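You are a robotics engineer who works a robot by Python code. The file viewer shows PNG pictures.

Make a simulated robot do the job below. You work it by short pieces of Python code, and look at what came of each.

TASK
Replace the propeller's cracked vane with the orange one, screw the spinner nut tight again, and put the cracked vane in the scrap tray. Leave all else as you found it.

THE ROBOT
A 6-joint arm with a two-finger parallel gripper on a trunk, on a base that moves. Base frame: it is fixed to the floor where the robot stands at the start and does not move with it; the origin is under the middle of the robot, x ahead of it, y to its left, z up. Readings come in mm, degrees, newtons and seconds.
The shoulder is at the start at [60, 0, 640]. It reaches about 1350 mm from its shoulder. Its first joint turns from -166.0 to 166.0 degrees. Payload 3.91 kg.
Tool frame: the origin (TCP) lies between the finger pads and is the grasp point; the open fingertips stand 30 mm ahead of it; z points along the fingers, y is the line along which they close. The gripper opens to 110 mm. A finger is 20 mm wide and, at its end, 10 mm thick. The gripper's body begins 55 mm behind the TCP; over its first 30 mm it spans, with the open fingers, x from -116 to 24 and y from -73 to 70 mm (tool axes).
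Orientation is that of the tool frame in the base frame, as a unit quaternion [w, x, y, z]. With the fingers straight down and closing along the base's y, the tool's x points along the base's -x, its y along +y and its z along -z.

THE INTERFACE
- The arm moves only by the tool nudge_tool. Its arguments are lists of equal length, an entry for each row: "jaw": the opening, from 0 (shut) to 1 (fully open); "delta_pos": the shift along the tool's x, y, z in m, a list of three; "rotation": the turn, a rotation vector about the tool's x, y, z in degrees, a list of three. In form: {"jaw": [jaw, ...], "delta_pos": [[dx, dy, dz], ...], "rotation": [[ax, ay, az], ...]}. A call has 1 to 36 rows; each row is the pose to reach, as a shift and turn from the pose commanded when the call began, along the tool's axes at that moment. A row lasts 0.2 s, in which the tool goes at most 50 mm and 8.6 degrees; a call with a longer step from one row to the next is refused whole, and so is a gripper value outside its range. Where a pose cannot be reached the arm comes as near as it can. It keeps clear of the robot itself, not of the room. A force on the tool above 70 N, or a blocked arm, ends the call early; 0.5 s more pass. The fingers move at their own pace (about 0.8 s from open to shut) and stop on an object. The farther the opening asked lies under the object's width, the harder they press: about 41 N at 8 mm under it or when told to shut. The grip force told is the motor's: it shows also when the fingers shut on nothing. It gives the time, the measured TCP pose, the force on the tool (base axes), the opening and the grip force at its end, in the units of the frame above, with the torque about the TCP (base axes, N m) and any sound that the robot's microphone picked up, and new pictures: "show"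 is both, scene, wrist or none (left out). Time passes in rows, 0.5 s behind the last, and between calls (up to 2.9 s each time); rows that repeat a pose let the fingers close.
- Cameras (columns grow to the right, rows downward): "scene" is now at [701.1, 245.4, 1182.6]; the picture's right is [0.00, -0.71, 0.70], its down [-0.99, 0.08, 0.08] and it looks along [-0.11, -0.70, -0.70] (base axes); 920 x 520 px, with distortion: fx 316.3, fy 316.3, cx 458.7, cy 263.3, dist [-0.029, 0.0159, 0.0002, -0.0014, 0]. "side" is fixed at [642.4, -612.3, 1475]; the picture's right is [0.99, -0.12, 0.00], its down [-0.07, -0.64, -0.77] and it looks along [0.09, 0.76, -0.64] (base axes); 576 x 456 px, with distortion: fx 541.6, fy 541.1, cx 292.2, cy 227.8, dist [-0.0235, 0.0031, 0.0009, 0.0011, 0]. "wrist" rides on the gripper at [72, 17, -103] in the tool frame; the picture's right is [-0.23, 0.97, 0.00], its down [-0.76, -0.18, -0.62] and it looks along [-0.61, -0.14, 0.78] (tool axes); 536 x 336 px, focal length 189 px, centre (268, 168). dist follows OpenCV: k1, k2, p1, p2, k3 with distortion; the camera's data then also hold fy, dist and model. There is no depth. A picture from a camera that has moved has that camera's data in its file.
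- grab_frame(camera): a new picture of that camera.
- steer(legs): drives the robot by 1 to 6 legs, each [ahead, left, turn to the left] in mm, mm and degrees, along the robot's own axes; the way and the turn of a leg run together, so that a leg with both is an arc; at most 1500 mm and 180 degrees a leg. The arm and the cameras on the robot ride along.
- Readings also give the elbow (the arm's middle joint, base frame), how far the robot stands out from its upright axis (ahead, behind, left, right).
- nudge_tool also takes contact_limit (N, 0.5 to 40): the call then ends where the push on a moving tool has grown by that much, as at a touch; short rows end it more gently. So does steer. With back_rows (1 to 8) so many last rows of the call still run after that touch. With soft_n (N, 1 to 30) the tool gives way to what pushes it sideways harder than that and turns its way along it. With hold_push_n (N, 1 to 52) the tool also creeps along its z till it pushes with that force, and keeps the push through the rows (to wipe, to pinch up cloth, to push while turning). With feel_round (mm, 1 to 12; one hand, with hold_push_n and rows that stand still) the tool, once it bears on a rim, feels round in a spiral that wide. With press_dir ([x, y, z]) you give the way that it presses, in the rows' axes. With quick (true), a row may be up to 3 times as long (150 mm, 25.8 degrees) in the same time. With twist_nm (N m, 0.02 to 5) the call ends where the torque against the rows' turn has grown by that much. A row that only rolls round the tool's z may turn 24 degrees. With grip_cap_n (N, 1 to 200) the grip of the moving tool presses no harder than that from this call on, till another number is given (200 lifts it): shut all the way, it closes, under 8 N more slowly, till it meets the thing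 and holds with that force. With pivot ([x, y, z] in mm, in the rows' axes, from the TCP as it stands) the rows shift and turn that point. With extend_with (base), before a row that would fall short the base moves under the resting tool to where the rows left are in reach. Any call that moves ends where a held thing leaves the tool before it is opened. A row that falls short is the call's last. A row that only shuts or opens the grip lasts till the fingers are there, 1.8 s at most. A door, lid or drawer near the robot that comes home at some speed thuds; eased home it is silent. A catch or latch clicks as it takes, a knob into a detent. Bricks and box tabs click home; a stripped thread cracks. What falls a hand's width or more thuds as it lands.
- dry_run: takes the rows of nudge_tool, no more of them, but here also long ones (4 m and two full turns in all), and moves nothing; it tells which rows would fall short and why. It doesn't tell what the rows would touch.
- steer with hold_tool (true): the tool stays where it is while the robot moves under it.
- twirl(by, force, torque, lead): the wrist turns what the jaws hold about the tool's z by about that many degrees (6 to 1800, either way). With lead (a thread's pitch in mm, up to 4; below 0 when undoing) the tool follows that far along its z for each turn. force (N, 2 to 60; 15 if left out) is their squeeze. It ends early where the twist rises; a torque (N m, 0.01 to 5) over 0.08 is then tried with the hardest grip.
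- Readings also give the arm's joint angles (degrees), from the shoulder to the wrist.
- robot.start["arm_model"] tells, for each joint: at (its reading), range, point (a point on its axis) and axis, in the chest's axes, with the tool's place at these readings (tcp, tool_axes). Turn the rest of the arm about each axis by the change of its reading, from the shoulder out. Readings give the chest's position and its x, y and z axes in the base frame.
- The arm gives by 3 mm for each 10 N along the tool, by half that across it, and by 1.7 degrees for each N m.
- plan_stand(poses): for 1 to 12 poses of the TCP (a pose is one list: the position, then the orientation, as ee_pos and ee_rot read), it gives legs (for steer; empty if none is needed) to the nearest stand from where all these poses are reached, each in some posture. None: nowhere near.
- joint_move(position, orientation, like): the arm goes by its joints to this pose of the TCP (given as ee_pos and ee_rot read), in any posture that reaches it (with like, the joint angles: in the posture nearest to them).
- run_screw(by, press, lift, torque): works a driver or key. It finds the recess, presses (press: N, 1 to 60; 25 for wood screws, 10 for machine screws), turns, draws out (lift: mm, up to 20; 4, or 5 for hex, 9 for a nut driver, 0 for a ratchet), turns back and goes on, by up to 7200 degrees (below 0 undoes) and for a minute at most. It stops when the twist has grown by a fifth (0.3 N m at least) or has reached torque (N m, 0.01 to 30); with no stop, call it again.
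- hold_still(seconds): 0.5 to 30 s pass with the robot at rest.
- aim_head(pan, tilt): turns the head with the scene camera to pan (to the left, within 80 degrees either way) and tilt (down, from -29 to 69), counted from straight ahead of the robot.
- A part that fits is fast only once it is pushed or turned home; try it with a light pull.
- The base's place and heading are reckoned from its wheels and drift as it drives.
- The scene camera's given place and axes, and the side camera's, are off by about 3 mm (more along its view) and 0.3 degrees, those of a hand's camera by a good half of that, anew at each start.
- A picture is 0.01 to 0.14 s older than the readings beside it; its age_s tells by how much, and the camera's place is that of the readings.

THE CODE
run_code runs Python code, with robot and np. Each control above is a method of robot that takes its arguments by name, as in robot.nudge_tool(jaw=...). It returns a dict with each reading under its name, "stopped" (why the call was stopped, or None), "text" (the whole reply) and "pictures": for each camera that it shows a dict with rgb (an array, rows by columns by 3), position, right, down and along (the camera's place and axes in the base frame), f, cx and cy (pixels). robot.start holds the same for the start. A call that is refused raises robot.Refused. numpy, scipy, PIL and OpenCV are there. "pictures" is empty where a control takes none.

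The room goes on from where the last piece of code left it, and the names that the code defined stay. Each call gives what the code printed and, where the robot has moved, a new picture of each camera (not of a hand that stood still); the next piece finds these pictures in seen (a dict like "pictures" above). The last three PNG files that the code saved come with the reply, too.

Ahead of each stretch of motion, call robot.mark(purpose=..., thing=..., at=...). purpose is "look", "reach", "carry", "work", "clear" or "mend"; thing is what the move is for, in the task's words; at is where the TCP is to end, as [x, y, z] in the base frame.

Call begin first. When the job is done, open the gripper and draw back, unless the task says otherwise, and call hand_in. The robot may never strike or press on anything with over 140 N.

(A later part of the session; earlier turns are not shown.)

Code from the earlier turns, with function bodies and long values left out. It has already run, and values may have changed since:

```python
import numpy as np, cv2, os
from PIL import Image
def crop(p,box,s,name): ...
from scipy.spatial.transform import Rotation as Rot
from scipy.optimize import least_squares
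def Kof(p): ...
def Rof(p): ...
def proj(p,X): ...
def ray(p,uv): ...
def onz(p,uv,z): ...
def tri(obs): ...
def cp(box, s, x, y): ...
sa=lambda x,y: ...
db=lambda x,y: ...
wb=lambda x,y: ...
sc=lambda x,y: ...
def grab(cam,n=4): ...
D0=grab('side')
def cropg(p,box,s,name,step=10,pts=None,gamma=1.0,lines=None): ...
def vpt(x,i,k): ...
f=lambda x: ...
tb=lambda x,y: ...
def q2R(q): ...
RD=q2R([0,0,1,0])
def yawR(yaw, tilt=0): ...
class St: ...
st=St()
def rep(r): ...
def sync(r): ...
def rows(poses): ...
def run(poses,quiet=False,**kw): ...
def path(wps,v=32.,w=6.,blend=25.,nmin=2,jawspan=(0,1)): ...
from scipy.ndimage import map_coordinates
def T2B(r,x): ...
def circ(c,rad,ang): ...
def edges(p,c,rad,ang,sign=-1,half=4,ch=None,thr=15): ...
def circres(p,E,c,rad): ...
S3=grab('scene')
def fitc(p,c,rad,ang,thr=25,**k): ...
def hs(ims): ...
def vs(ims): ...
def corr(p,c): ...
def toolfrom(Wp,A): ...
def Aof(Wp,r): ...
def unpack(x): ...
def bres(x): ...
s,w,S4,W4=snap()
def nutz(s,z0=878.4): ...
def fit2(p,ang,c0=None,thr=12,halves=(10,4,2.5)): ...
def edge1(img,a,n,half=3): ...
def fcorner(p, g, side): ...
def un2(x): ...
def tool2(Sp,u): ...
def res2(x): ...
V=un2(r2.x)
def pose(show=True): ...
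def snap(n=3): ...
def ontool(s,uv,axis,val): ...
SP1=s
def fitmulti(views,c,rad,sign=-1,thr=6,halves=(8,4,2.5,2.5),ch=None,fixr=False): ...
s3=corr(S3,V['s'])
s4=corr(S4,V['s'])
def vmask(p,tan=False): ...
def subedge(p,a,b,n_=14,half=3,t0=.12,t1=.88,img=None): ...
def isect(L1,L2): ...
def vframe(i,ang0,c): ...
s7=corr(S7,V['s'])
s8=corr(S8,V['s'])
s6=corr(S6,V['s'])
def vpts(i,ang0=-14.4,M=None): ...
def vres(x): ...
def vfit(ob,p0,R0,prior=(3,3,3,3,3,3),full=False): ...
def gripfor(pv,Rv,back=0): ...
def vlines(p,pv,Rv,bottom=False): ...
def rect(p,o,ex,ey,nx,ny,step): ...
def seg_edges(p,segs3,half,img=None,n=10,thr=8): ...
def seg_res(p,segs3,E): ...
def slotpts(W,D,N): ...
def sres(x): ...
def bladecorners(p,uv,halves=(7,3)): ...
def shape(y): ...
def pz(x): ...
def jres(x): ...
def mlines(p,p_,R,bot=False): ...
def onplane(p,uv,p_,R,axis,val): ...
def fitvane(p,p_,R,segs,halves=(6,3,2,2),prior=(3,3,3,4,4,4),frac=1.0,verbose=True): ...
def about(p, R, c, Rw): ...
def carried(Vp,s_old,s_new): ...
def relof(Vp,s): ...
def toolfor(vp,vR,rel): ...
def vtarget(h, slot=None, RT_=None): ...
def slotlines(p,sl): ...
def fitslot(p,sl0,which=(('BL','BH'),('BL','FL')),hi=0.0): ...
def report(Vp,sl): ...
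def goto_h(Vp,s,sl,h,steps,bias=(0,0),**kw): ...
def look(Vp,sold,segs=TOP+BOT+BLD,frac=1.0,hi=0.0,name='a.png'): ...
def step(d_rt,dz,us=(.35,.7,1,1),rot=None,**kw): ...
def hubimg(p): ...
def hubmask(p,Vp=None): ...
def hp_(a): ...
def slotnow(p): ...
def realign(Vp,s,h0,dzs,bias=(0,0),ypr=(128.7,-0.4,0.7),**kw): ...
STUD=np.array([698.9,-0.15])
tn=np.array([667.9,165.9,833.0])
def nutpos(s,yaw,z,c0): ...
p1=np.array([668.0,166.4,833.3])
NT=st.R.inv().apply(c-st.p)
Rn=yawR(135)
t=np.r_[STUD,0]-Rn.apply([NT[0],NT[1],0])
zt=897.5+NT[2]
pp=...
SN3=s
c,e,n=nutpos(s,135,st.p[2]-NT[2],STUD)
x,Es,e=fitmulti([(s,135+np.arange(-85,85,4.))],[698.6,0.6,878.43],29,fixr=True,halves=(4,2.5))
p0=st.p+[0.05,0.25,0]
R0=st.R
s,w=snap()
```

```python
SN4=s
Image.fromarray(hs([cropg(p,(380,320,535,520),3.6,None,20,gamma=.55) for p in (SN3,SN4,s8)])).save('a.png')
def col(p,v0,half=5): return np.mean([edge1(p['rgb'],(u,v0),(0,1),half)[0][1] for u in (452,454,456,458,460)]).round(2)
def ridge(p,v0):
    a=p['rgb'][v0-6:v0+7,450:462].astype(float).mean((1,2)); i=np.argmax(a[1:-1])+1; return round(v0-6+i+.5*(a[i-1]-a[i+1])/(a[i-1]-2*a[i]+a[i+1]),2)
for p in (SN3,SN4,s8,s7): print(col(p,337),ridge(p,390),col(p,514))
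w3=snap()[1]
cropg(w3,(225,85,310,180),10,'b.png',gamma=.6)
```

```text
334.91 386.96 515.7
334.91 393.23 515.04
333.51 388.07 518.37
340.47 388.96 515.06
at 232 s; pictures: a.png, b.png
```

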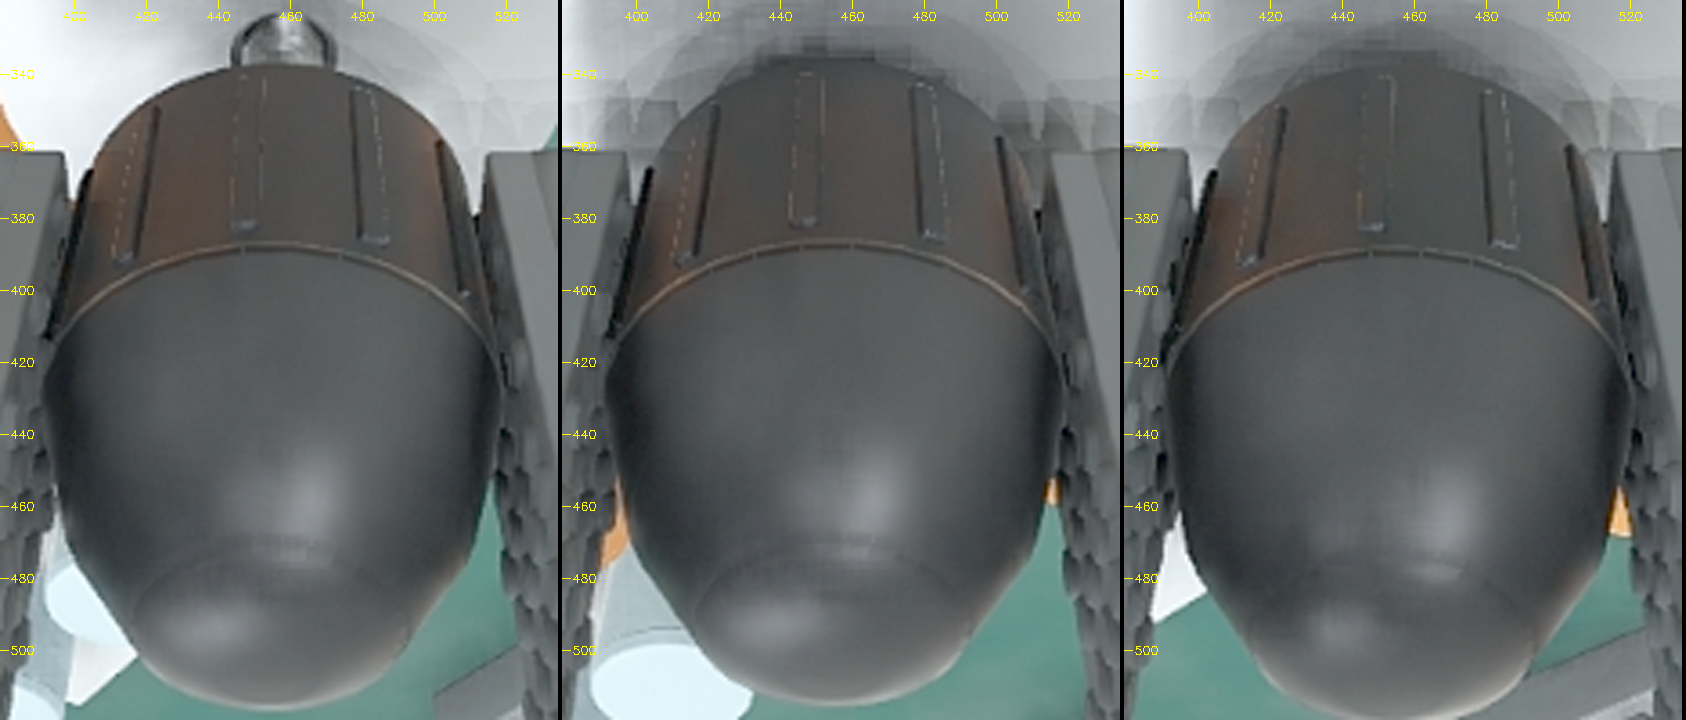

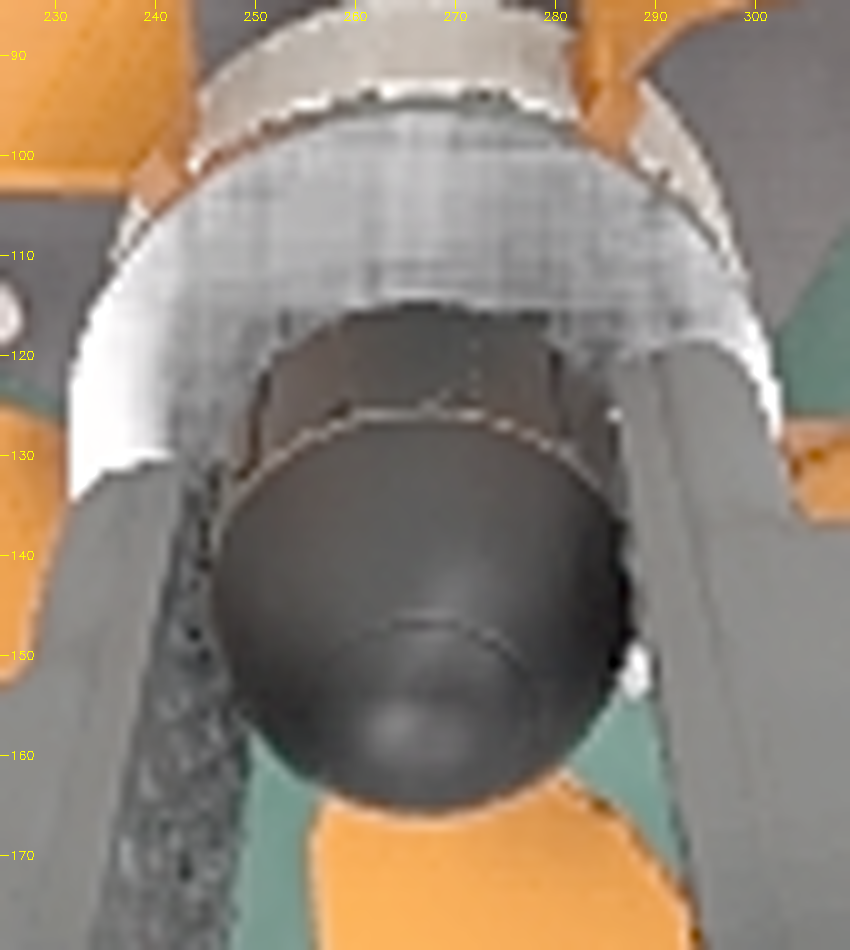

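```python
robot.mark(purpose='work',thing='spinner nut',at=[698.9,0,911.5])
p0=st.p+[-0.3,0.25,0]; R0=st.R; z0=st.p[2]
angs=[0,0,6,16,30]+list(range(48,271,18))+[276,280]
r=run([(p0,R0*Rot.from_euler('z',a,degrees=True),0) for a in angs[:1]]+[(p0,R0*Rot.from_euler('z',a,degrees=True),0) for a in angs[1:]],hold_push_n=4,twist_nm=0.3) if False else None
rw=dict(jaw=[0.]*len(angs),delta_pos=[(st.R.inv().apply(p0-st.p)/1000).tolist()]*len(angs),rotation=[[0,0,float(a)] for a in angs])
print(robot.dry_run(**rw)['text'])
r=robot.nudge_tool(**rw,hold_push_n=4,twist_nm=0.3); rep(r); pose()
s,w=snap(); SN5=s; print('sank',z0-st.p[2],'gap',st.p[2]-NT[2]-878.43)
```

```text
every row is in reach
{'t': 237.3, 'ee_pos': [699.7, -1.2, 916.5], 'ee_rot': [0.0, 0.953, 0.303, -0.001], 'force': [-4.9, 0.8, 5.0], 'ft_torque': [-0.03, -0.03, 0.02], 'gripper_width': 30.5, 'finger_force': 41.8, 'joint angles': [0.0, 4.9, 0.0, 100.7, 0.0, 74.2, 144.7], 'stopped': None}
   joints allow a turn about the tool's z of: [20.0, -310.0]
   tool [698.65  -0.42 916.02] rpy [  -0.02    0.08 -144.81]
sank 1.0692322587096896 gap 4.507064294753832
at 237 s; pictures: scene, wrist, side
```

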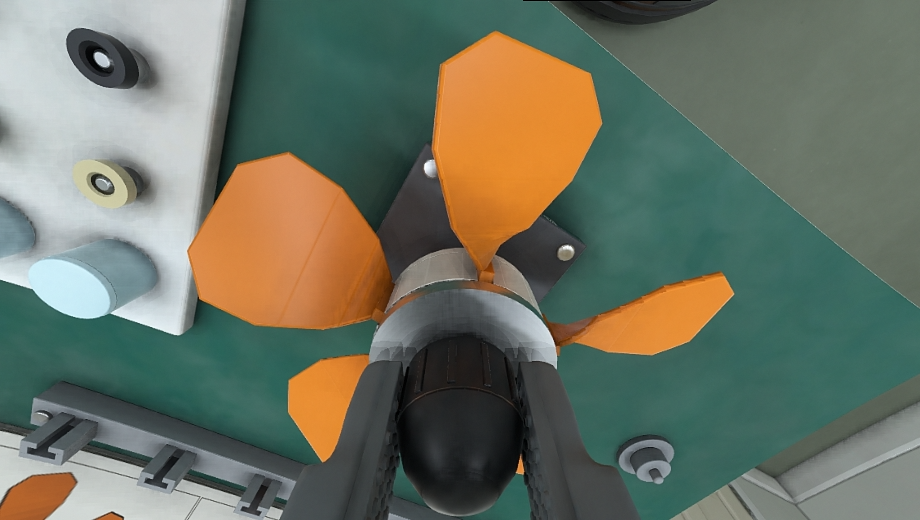

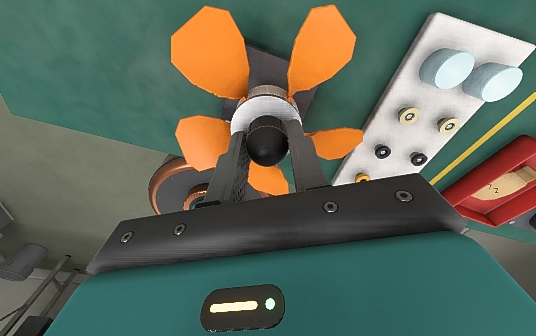

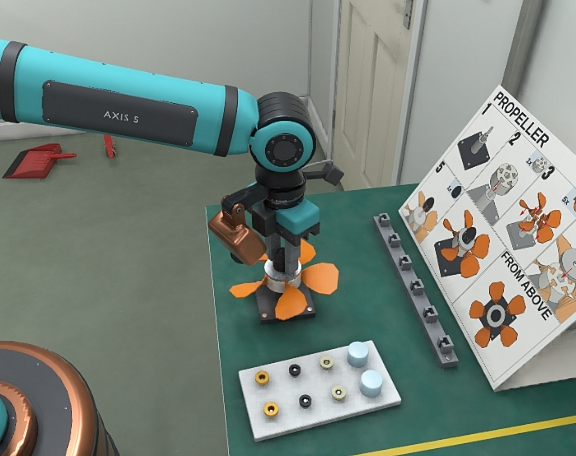

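```python
p0=st.p+[-0.6,0.1,2.2];R0=st.R; z0=st.p[2]
r=run([(p0,R0,0)]*3); pose(); print('rose',st.p[2]-z0)
if st.p[2]-z0<0.5:
    r=robot.twirl(by=1500,force=20,lead=1.25); rep(r); pose()
    s,w=snap(); SN6=s
    yaw=(st.R*RD.inv()).as_euler('xyz',degrees=True)[2]
    cropg(s,(350,250,570,520),4,'a.png',20,gamma=.55)
```

```text
{'t': 237.9, 'ee_pos': [699.7, -1.2, 916.5], 'ee_rot': [0.0, 0.953, 0.303, 0.0], 'force': [-4.2, -0.9, -1.7], 'ft_torque': [-0.04, -0.06, -0.01], 'gripper_width': 30.5, 'finger_force': 41.0, 'joint angles': [0.0, 4.9, 0.0, 100.8, -0.1, 74.1, 144.9], 'stopped': None}
   mean force: [-4.33, -1.22, -1.02] | joints allow a turn about the tool's z of: [20.0, -310.0]
   tool [698.64  -0.38 916.07] rpy [   0.06    0.05 -144.92]
rose 0.053508003045863006
{'t': 296.5, 'ee_pos': [699.0, -0.4, 913.1], 'ee_rot': [0.005, 0.954, 0.3, -0.006], 'force': [0.2, 0.1, 1.4], 'ft_torque': [-0.01, 0.0, 0.0], 'gripper_width': 48.1, 'finger_force': 0.1, 'joint angles': [-0.2, 5.0, 0.0, 100.8, -0.8, 74.4, 145.3], 'stopped': None}
   mean force: [0.21, 0.14, -0.75] | fingers rolled: 900.0 | strokes: 6
   tool [698.24  -0.67 913.72] rpy [   0.31   -0.74 -144.97]
at 297 s; pictures: scene, wrist, side, a.png
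```

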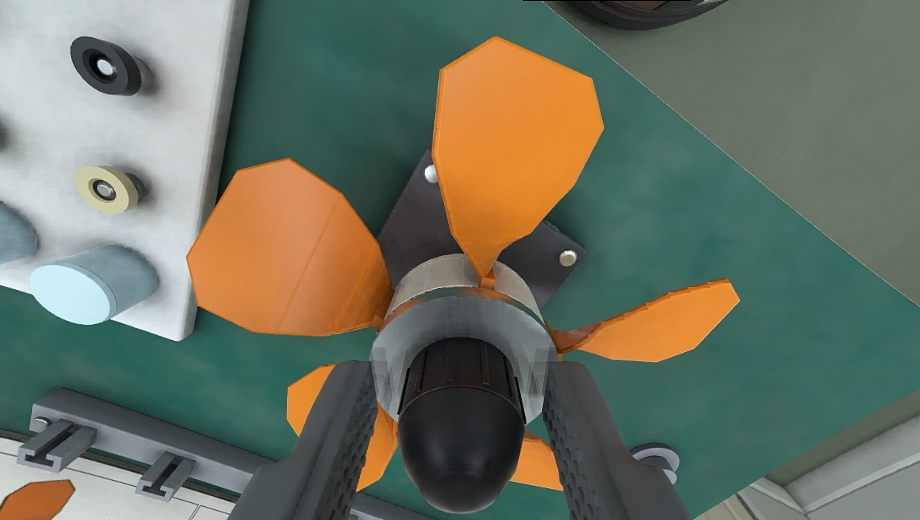

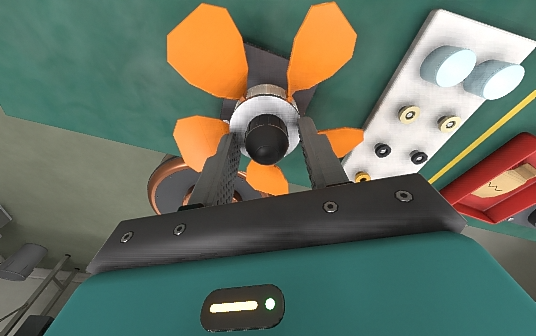

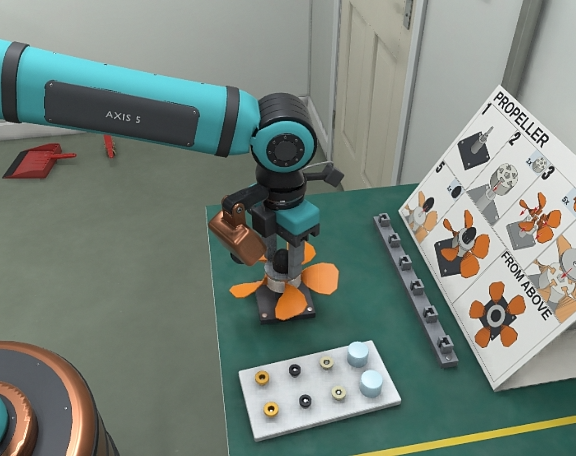

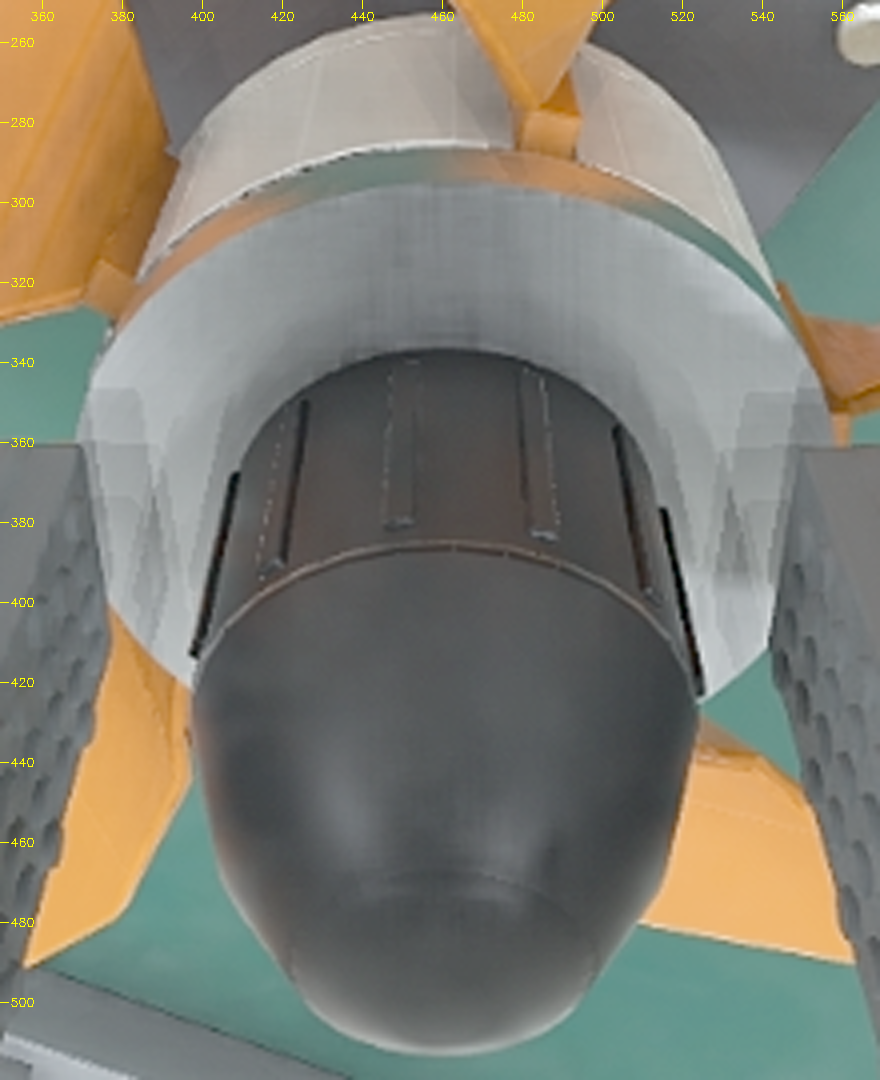

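```python
r=robot.twirl(by=720,force=20,lead=1.25); rep(r); pose()
s,w=snap(); SN7=s
cropg(s,(350,250,570,520),4,'a.png',20,gamma=.55)
```

```text
{'t': 336.7, 'ee_pos': [700.1, 1.2, 912.6], 'ee_rot': [-0.005, -0.38, 0.925, -0.004], 'force': [0.9, 0.1, -0.7], 'ft_torque': [-0.02, -0.01, -0.02], 'gripper_width': 47.7, 'finger_force': 0.1, 'joint angles': [-0.3, 5.1, 0.0, 100.9, -0.8, 74.2, -44.1], 'stopped': 'it turns too hard, or the strokes slip, at about 0.47 N m'}
   mean force: [0.28, 0.12, -0.09] | fingers rolled: 286.0 | strokes: 5 | stopped: it turns too hard, or the strokes slip, at about 0.47 N m
   tool [699.04   0.65 912.  ] rpy [-0.24  0.88 44.51]
at 337 s; pictures: scene, wrist, side, a.png
```

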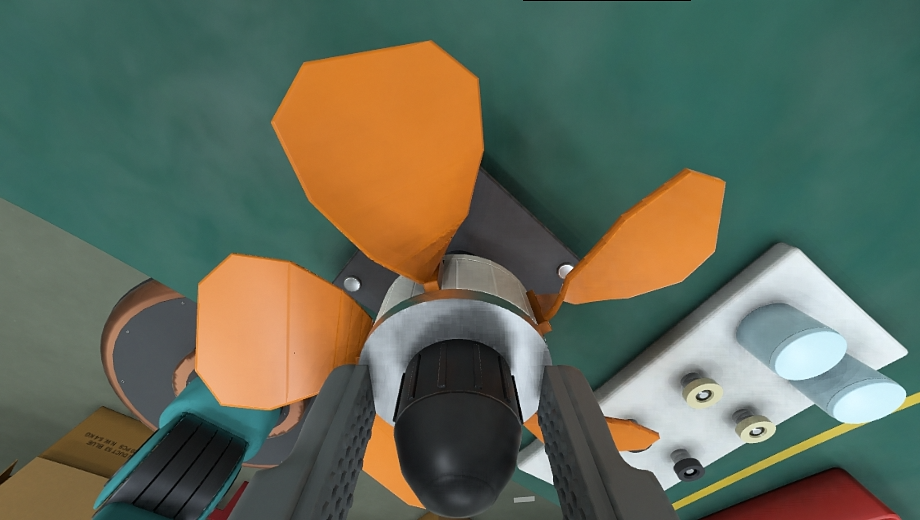

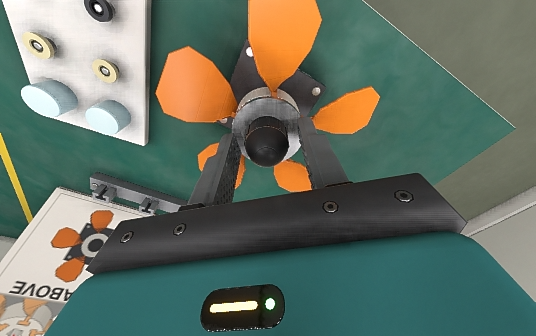

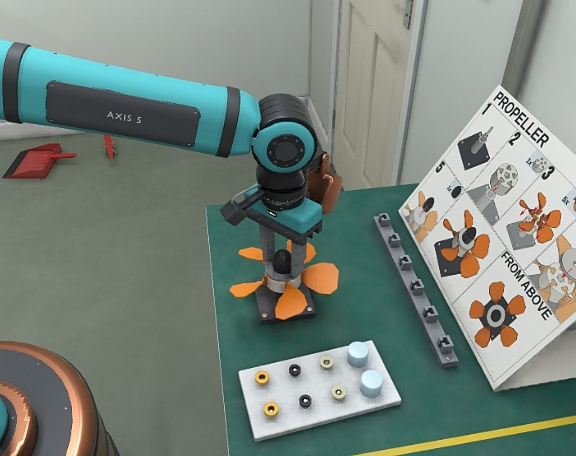

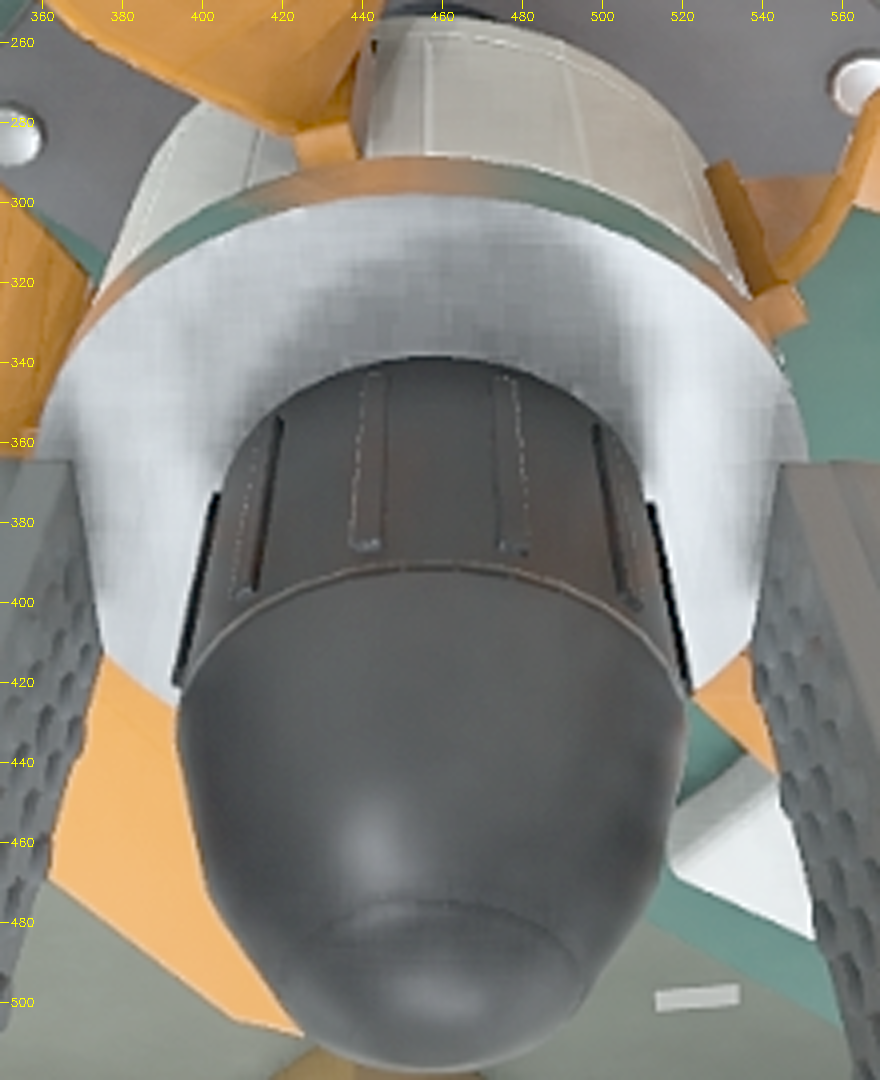

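```python
def shoulder(p,yaw,z0=896):
    ang=yaw+np.arange(-40,41,4.); A=proj(p,circ(np.r_[STUD,z0],15.3,ang)); out=[]
    g=p['rgb'].astype(float); g=g[...,0]+g[...,1]*.5
    for u,v in A:
        vv=np.arange(v-7,v+7,.25); a=map_coordinates(g,[vv,np.full_like(vv,u)],order=3,mode='nearest') if False else map_coordinates(g,[vv,np.full_like(vv,u)],order=1)
        i=np.argmax(a[6:-6]*2-a[:-12]-a[12:])+6; out.append((u,vv[i]))
    return least_squares(lambda z:circres(p,np.array(out),np.r_[STUD,z[0]],15.3),[z0],loss='cauchy').x[0].round(2)
def bottom(p,yaw):
    c=np.r_[STUD,878.4]
    for half in (7,3):
        E=edges(p,c,15.8,yaw+np.arange(-55,55,3.),sign=1,half=half,thr=3,ch=lambda g:g[...,1])
        c[2]=least_squares(lambda z:circres(p,E,np.r_[STUD,z[0]],15.8),[c[2]],loss='cauchy',f_scale=.5).x[0]
    return c[2].round(2)
for nm,p,yw in (('first',s3,0),('first',s4,0),('one turn off',s6,6),('now',SN7,44.5)): print(nm,bottom(p,yw),shoulder(p,yw))
x,Es,e=fitmulti([(SN7,44.5+np.arange(-75,75,4.))],[698.6,0.6,878.43],29,fixr=True,halves=(4,2.5)); print('washer',x)
R1=yawR(44.5); p1=np.array([698.9,0.0,911.3])
r=run([(p1,R1,42),(p1,R1,0),(p1,R1,0),(p1,R1,0)],grip_cap_n=200); pose()
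y0_=(st.R*RD.inv()).as_euler('xyz',degrees=True)[2]; p0=st.p.copy();R0=st.R
SN8=snap()[0]
r=run([(p0,R0*Rot.from_euler('z',a,degrees=True),0) for a in np.arange(1,21)*0.6],twist_nm=0.45); pose()
print('turned',y0_-(st.R*RD.inv()).as_euler('xyz',degrees=True)[2])
SN9=snap()[0]
Image.fromarray(hs([cropg(p,(380,280,535,450),4,None,20,gamma=.55) for p in (SN8,SN9)])).save('a.png')
```

```text
first 877.84 895.45
first 878.03 895.7
one turn off 879.06 896.88
now 877.8 895.53
washer [698.687   0.637 878.377  29.   ]
{'t': 337.8, 'ee_pos': [700.1, 0.1, 911.4], 'ee_rot': [0.0, -0.378, 0.926, -0.003], 'force': [-0.5, 3.0, 2.5], 'ft_torque': [0.1, 0.39, 0.0], 'gripper_width': 30.2, 'finger_force': 40.4, 'joint angles': [-0.1, 5.0, 0.0, 101.1, -0.2, 73.8, -44.4], 'stopped': None}
   mean force: [1.76, 1.73, 0.6] | joints allow a turn about the tool's z of: [210.0, -120.0]
   tool [699.08   0.13 911.88] rpy [-0.19  0.22 44.46]
{'t': 339.4, 'ee_pos': [699.8, -0.2, 911.3], 'ee_rot': [-0.001, -0.368, 0.93, -0.001], 'force': [1.2, -0.5, 0.7], 'ft_torque': [0.33, 0.26, -0.17], 'gripper_width': 30.2, 'finger_force': 40.9, 'joint angles': [0.0, 4.9, 0.0, 101.1, -0.1, 73.8, -43.0], 'stopped': 'stopped in row 4: the torque grew by the amount asked; the commanded pose is now the measured one'}
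   joints allow a turn about the tool's z of: [210.0, -130.0] | stopped in row 4: the torque grew by the amount asked; the commanded pose is now the measured one
   tool [698.82  -0.19 911.89] rpy [-0.09  0.14 42.98]
turned 1.4814794542493956
at 339 s; pictures: scene, wrist, side, a.png
```

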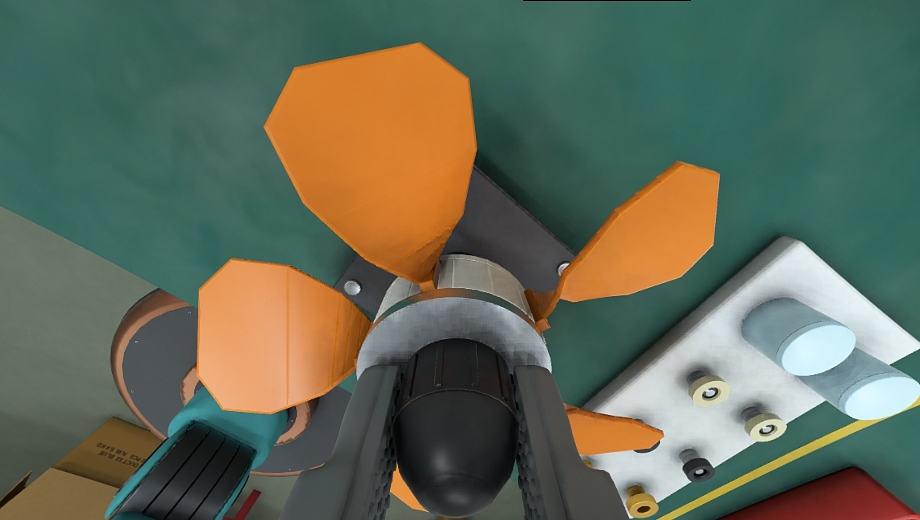

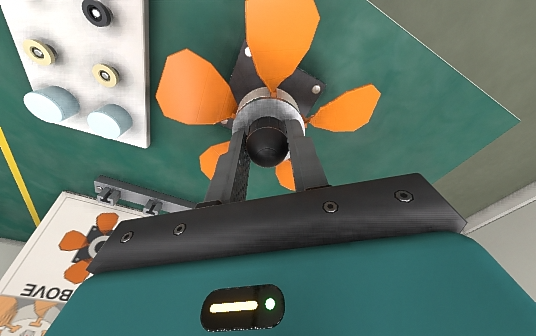

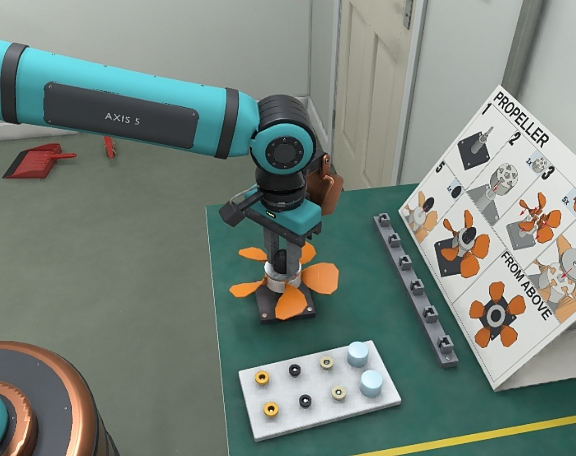

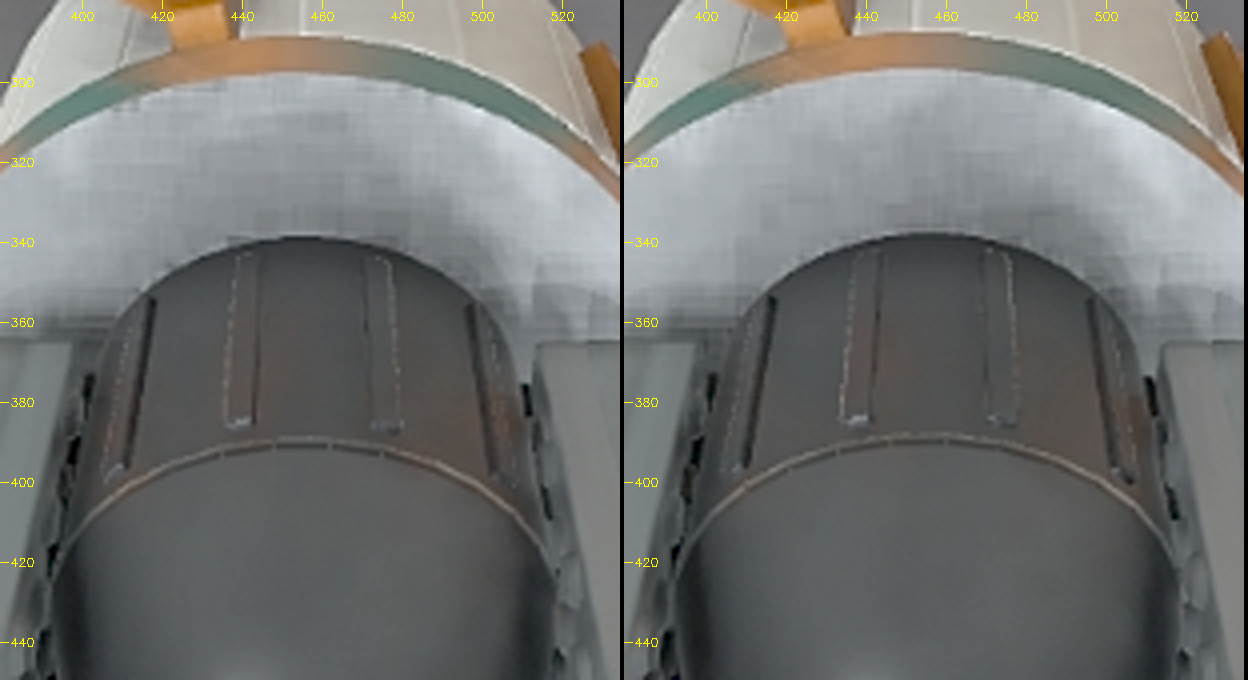

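```python
robot.mark(purpose='clear',thing='spinner nut',at=[670,0,1060])
p0=st.p.copy();R0=st.R
pp=[(p0,R0,50),(p0,R0,50)]
st.jaw=50
pp+=path([(p0+[0,0,55],R0,75),([670,0,1060],yawR(10),110)],v=32,w=7,blend=20)
r=run(pp); pose()
s,w=snap(); Df=grab('side')
Image.fromarray(hs([cropg(D0,(200,195,470,440),3,None,0),cropg(Df,(200,195,470,440),3,None,0)])).save('a.png')
cropg(s,(330,110,590,370),4,'b.png',0)
cropg(w,(0,20,330,240),3.5,'c.png',0)
```

```text
{'t': 342.3, 'ee_pos': [671.3, 1.2, 1060.1], 'ee_rot': [-0.001, -0.09, 0.996, 0.0], 'force': [0.2, 0.2, -0.2], 'ft_torque': [0.0, 0.0, -0.03], 'gripper_width': 108.8, 'finger_force': 0.0, 'joint angles': [0.0, 1.4, 0.0, 89.7, 0.1, 88.9, -10.3], 'stopped': None}
   joints allow a turn about the tool's z of: [180.0, -160.0]
   tool [ 670.69    0.74 1060.34] rpy [ 0.1   0.19 10.23]
at 342 s; pictures: scene, wrist, side, a.png, b.png, c.png
```

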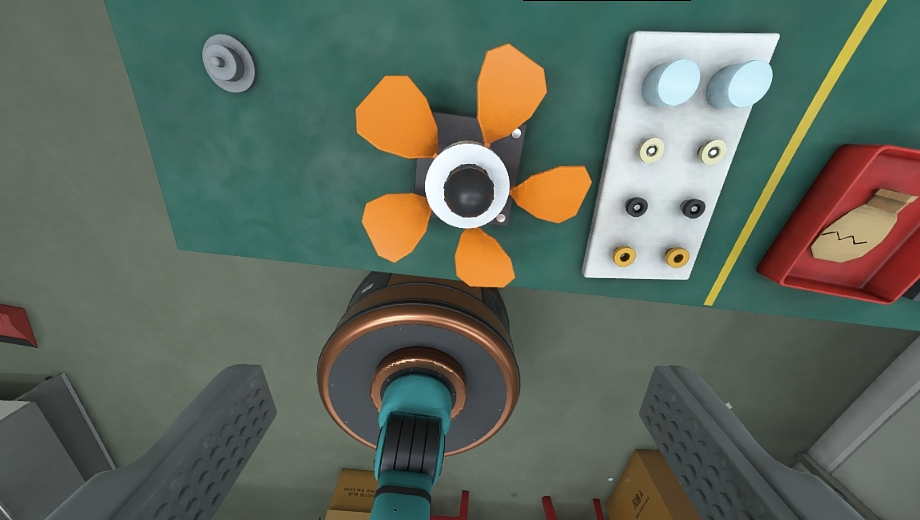

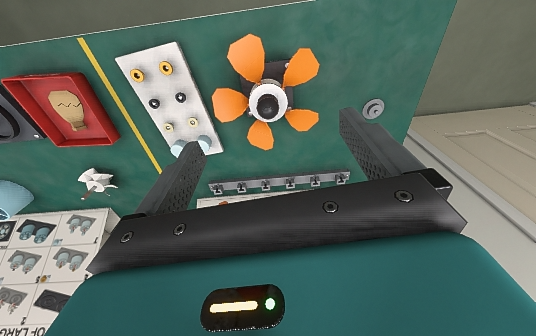

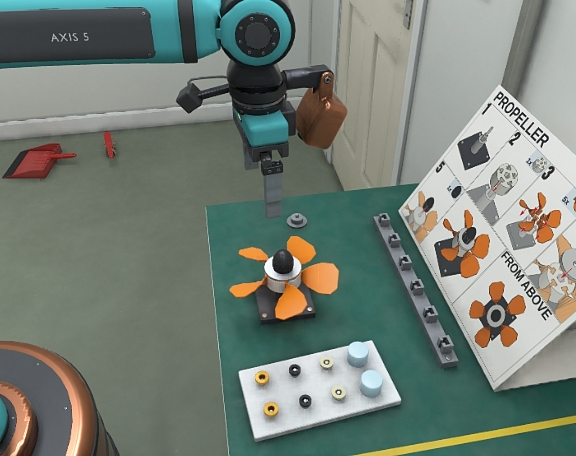

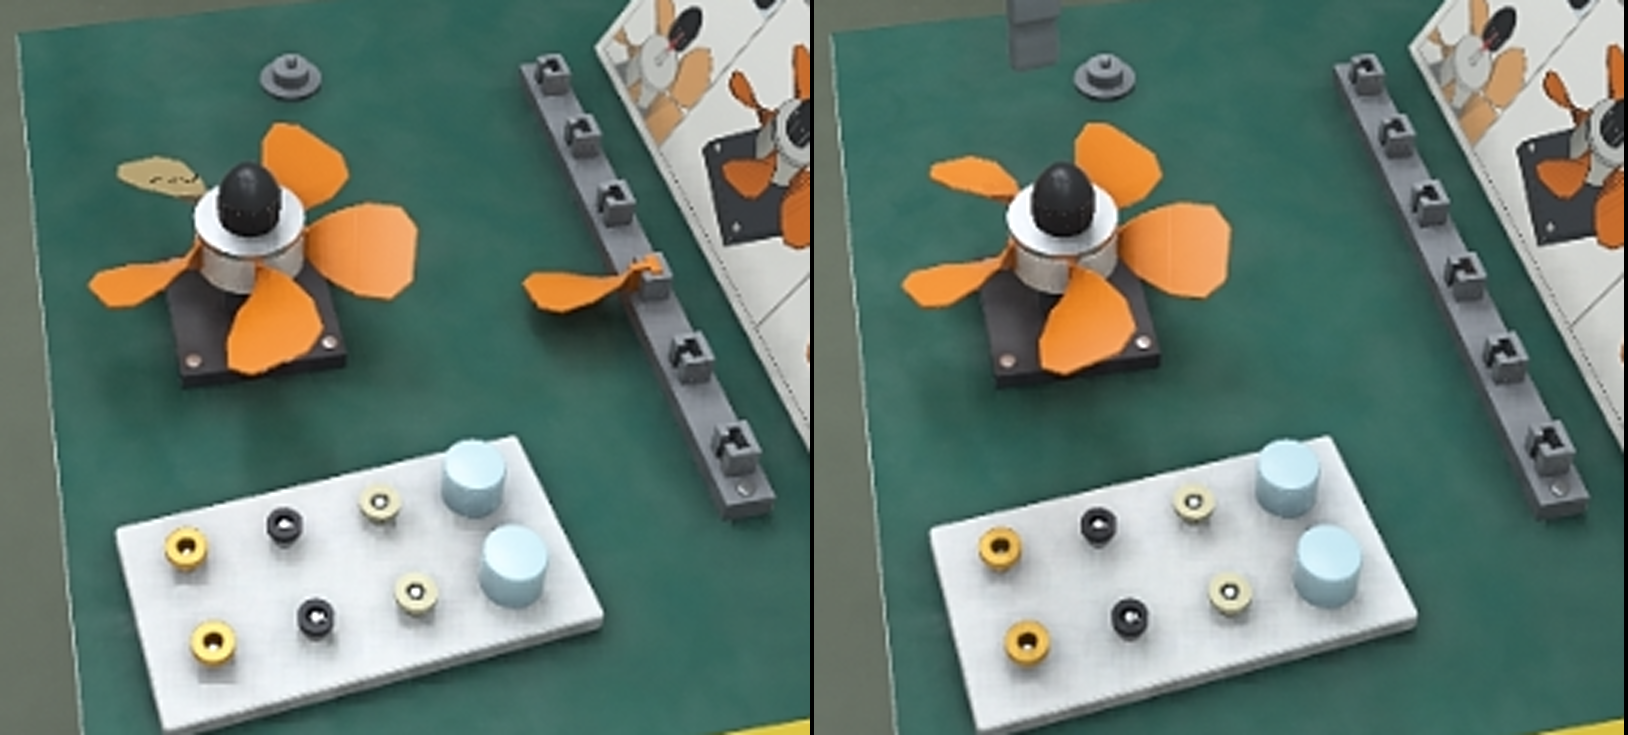

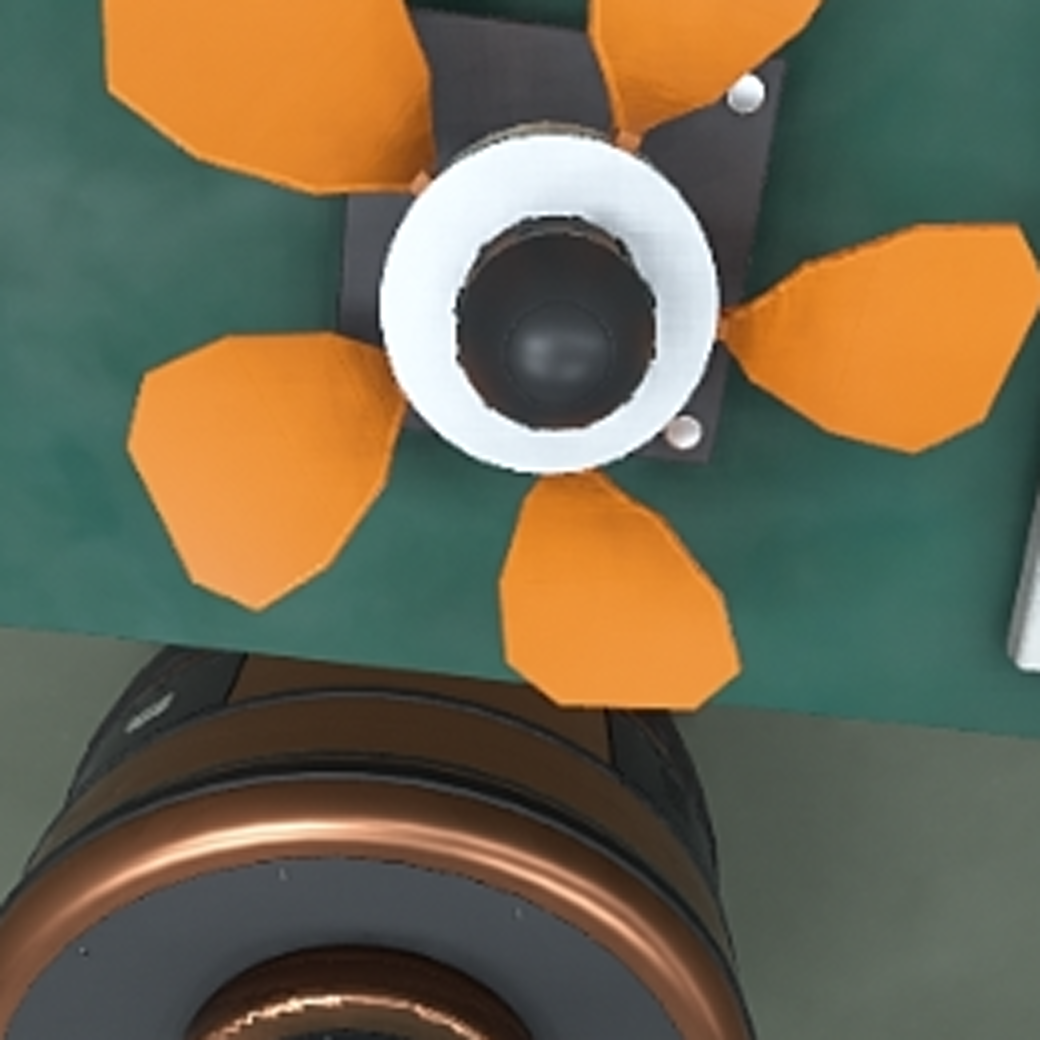

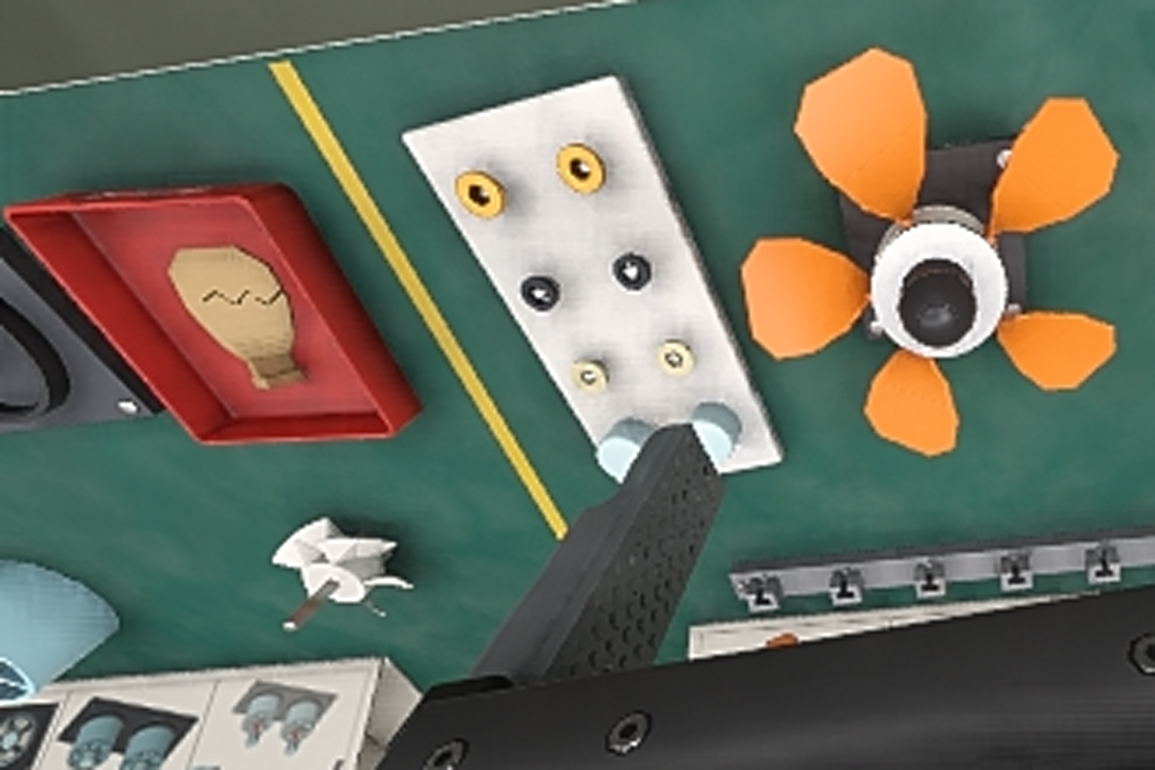

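Request:
hand_in()

```text
Handed in.
```

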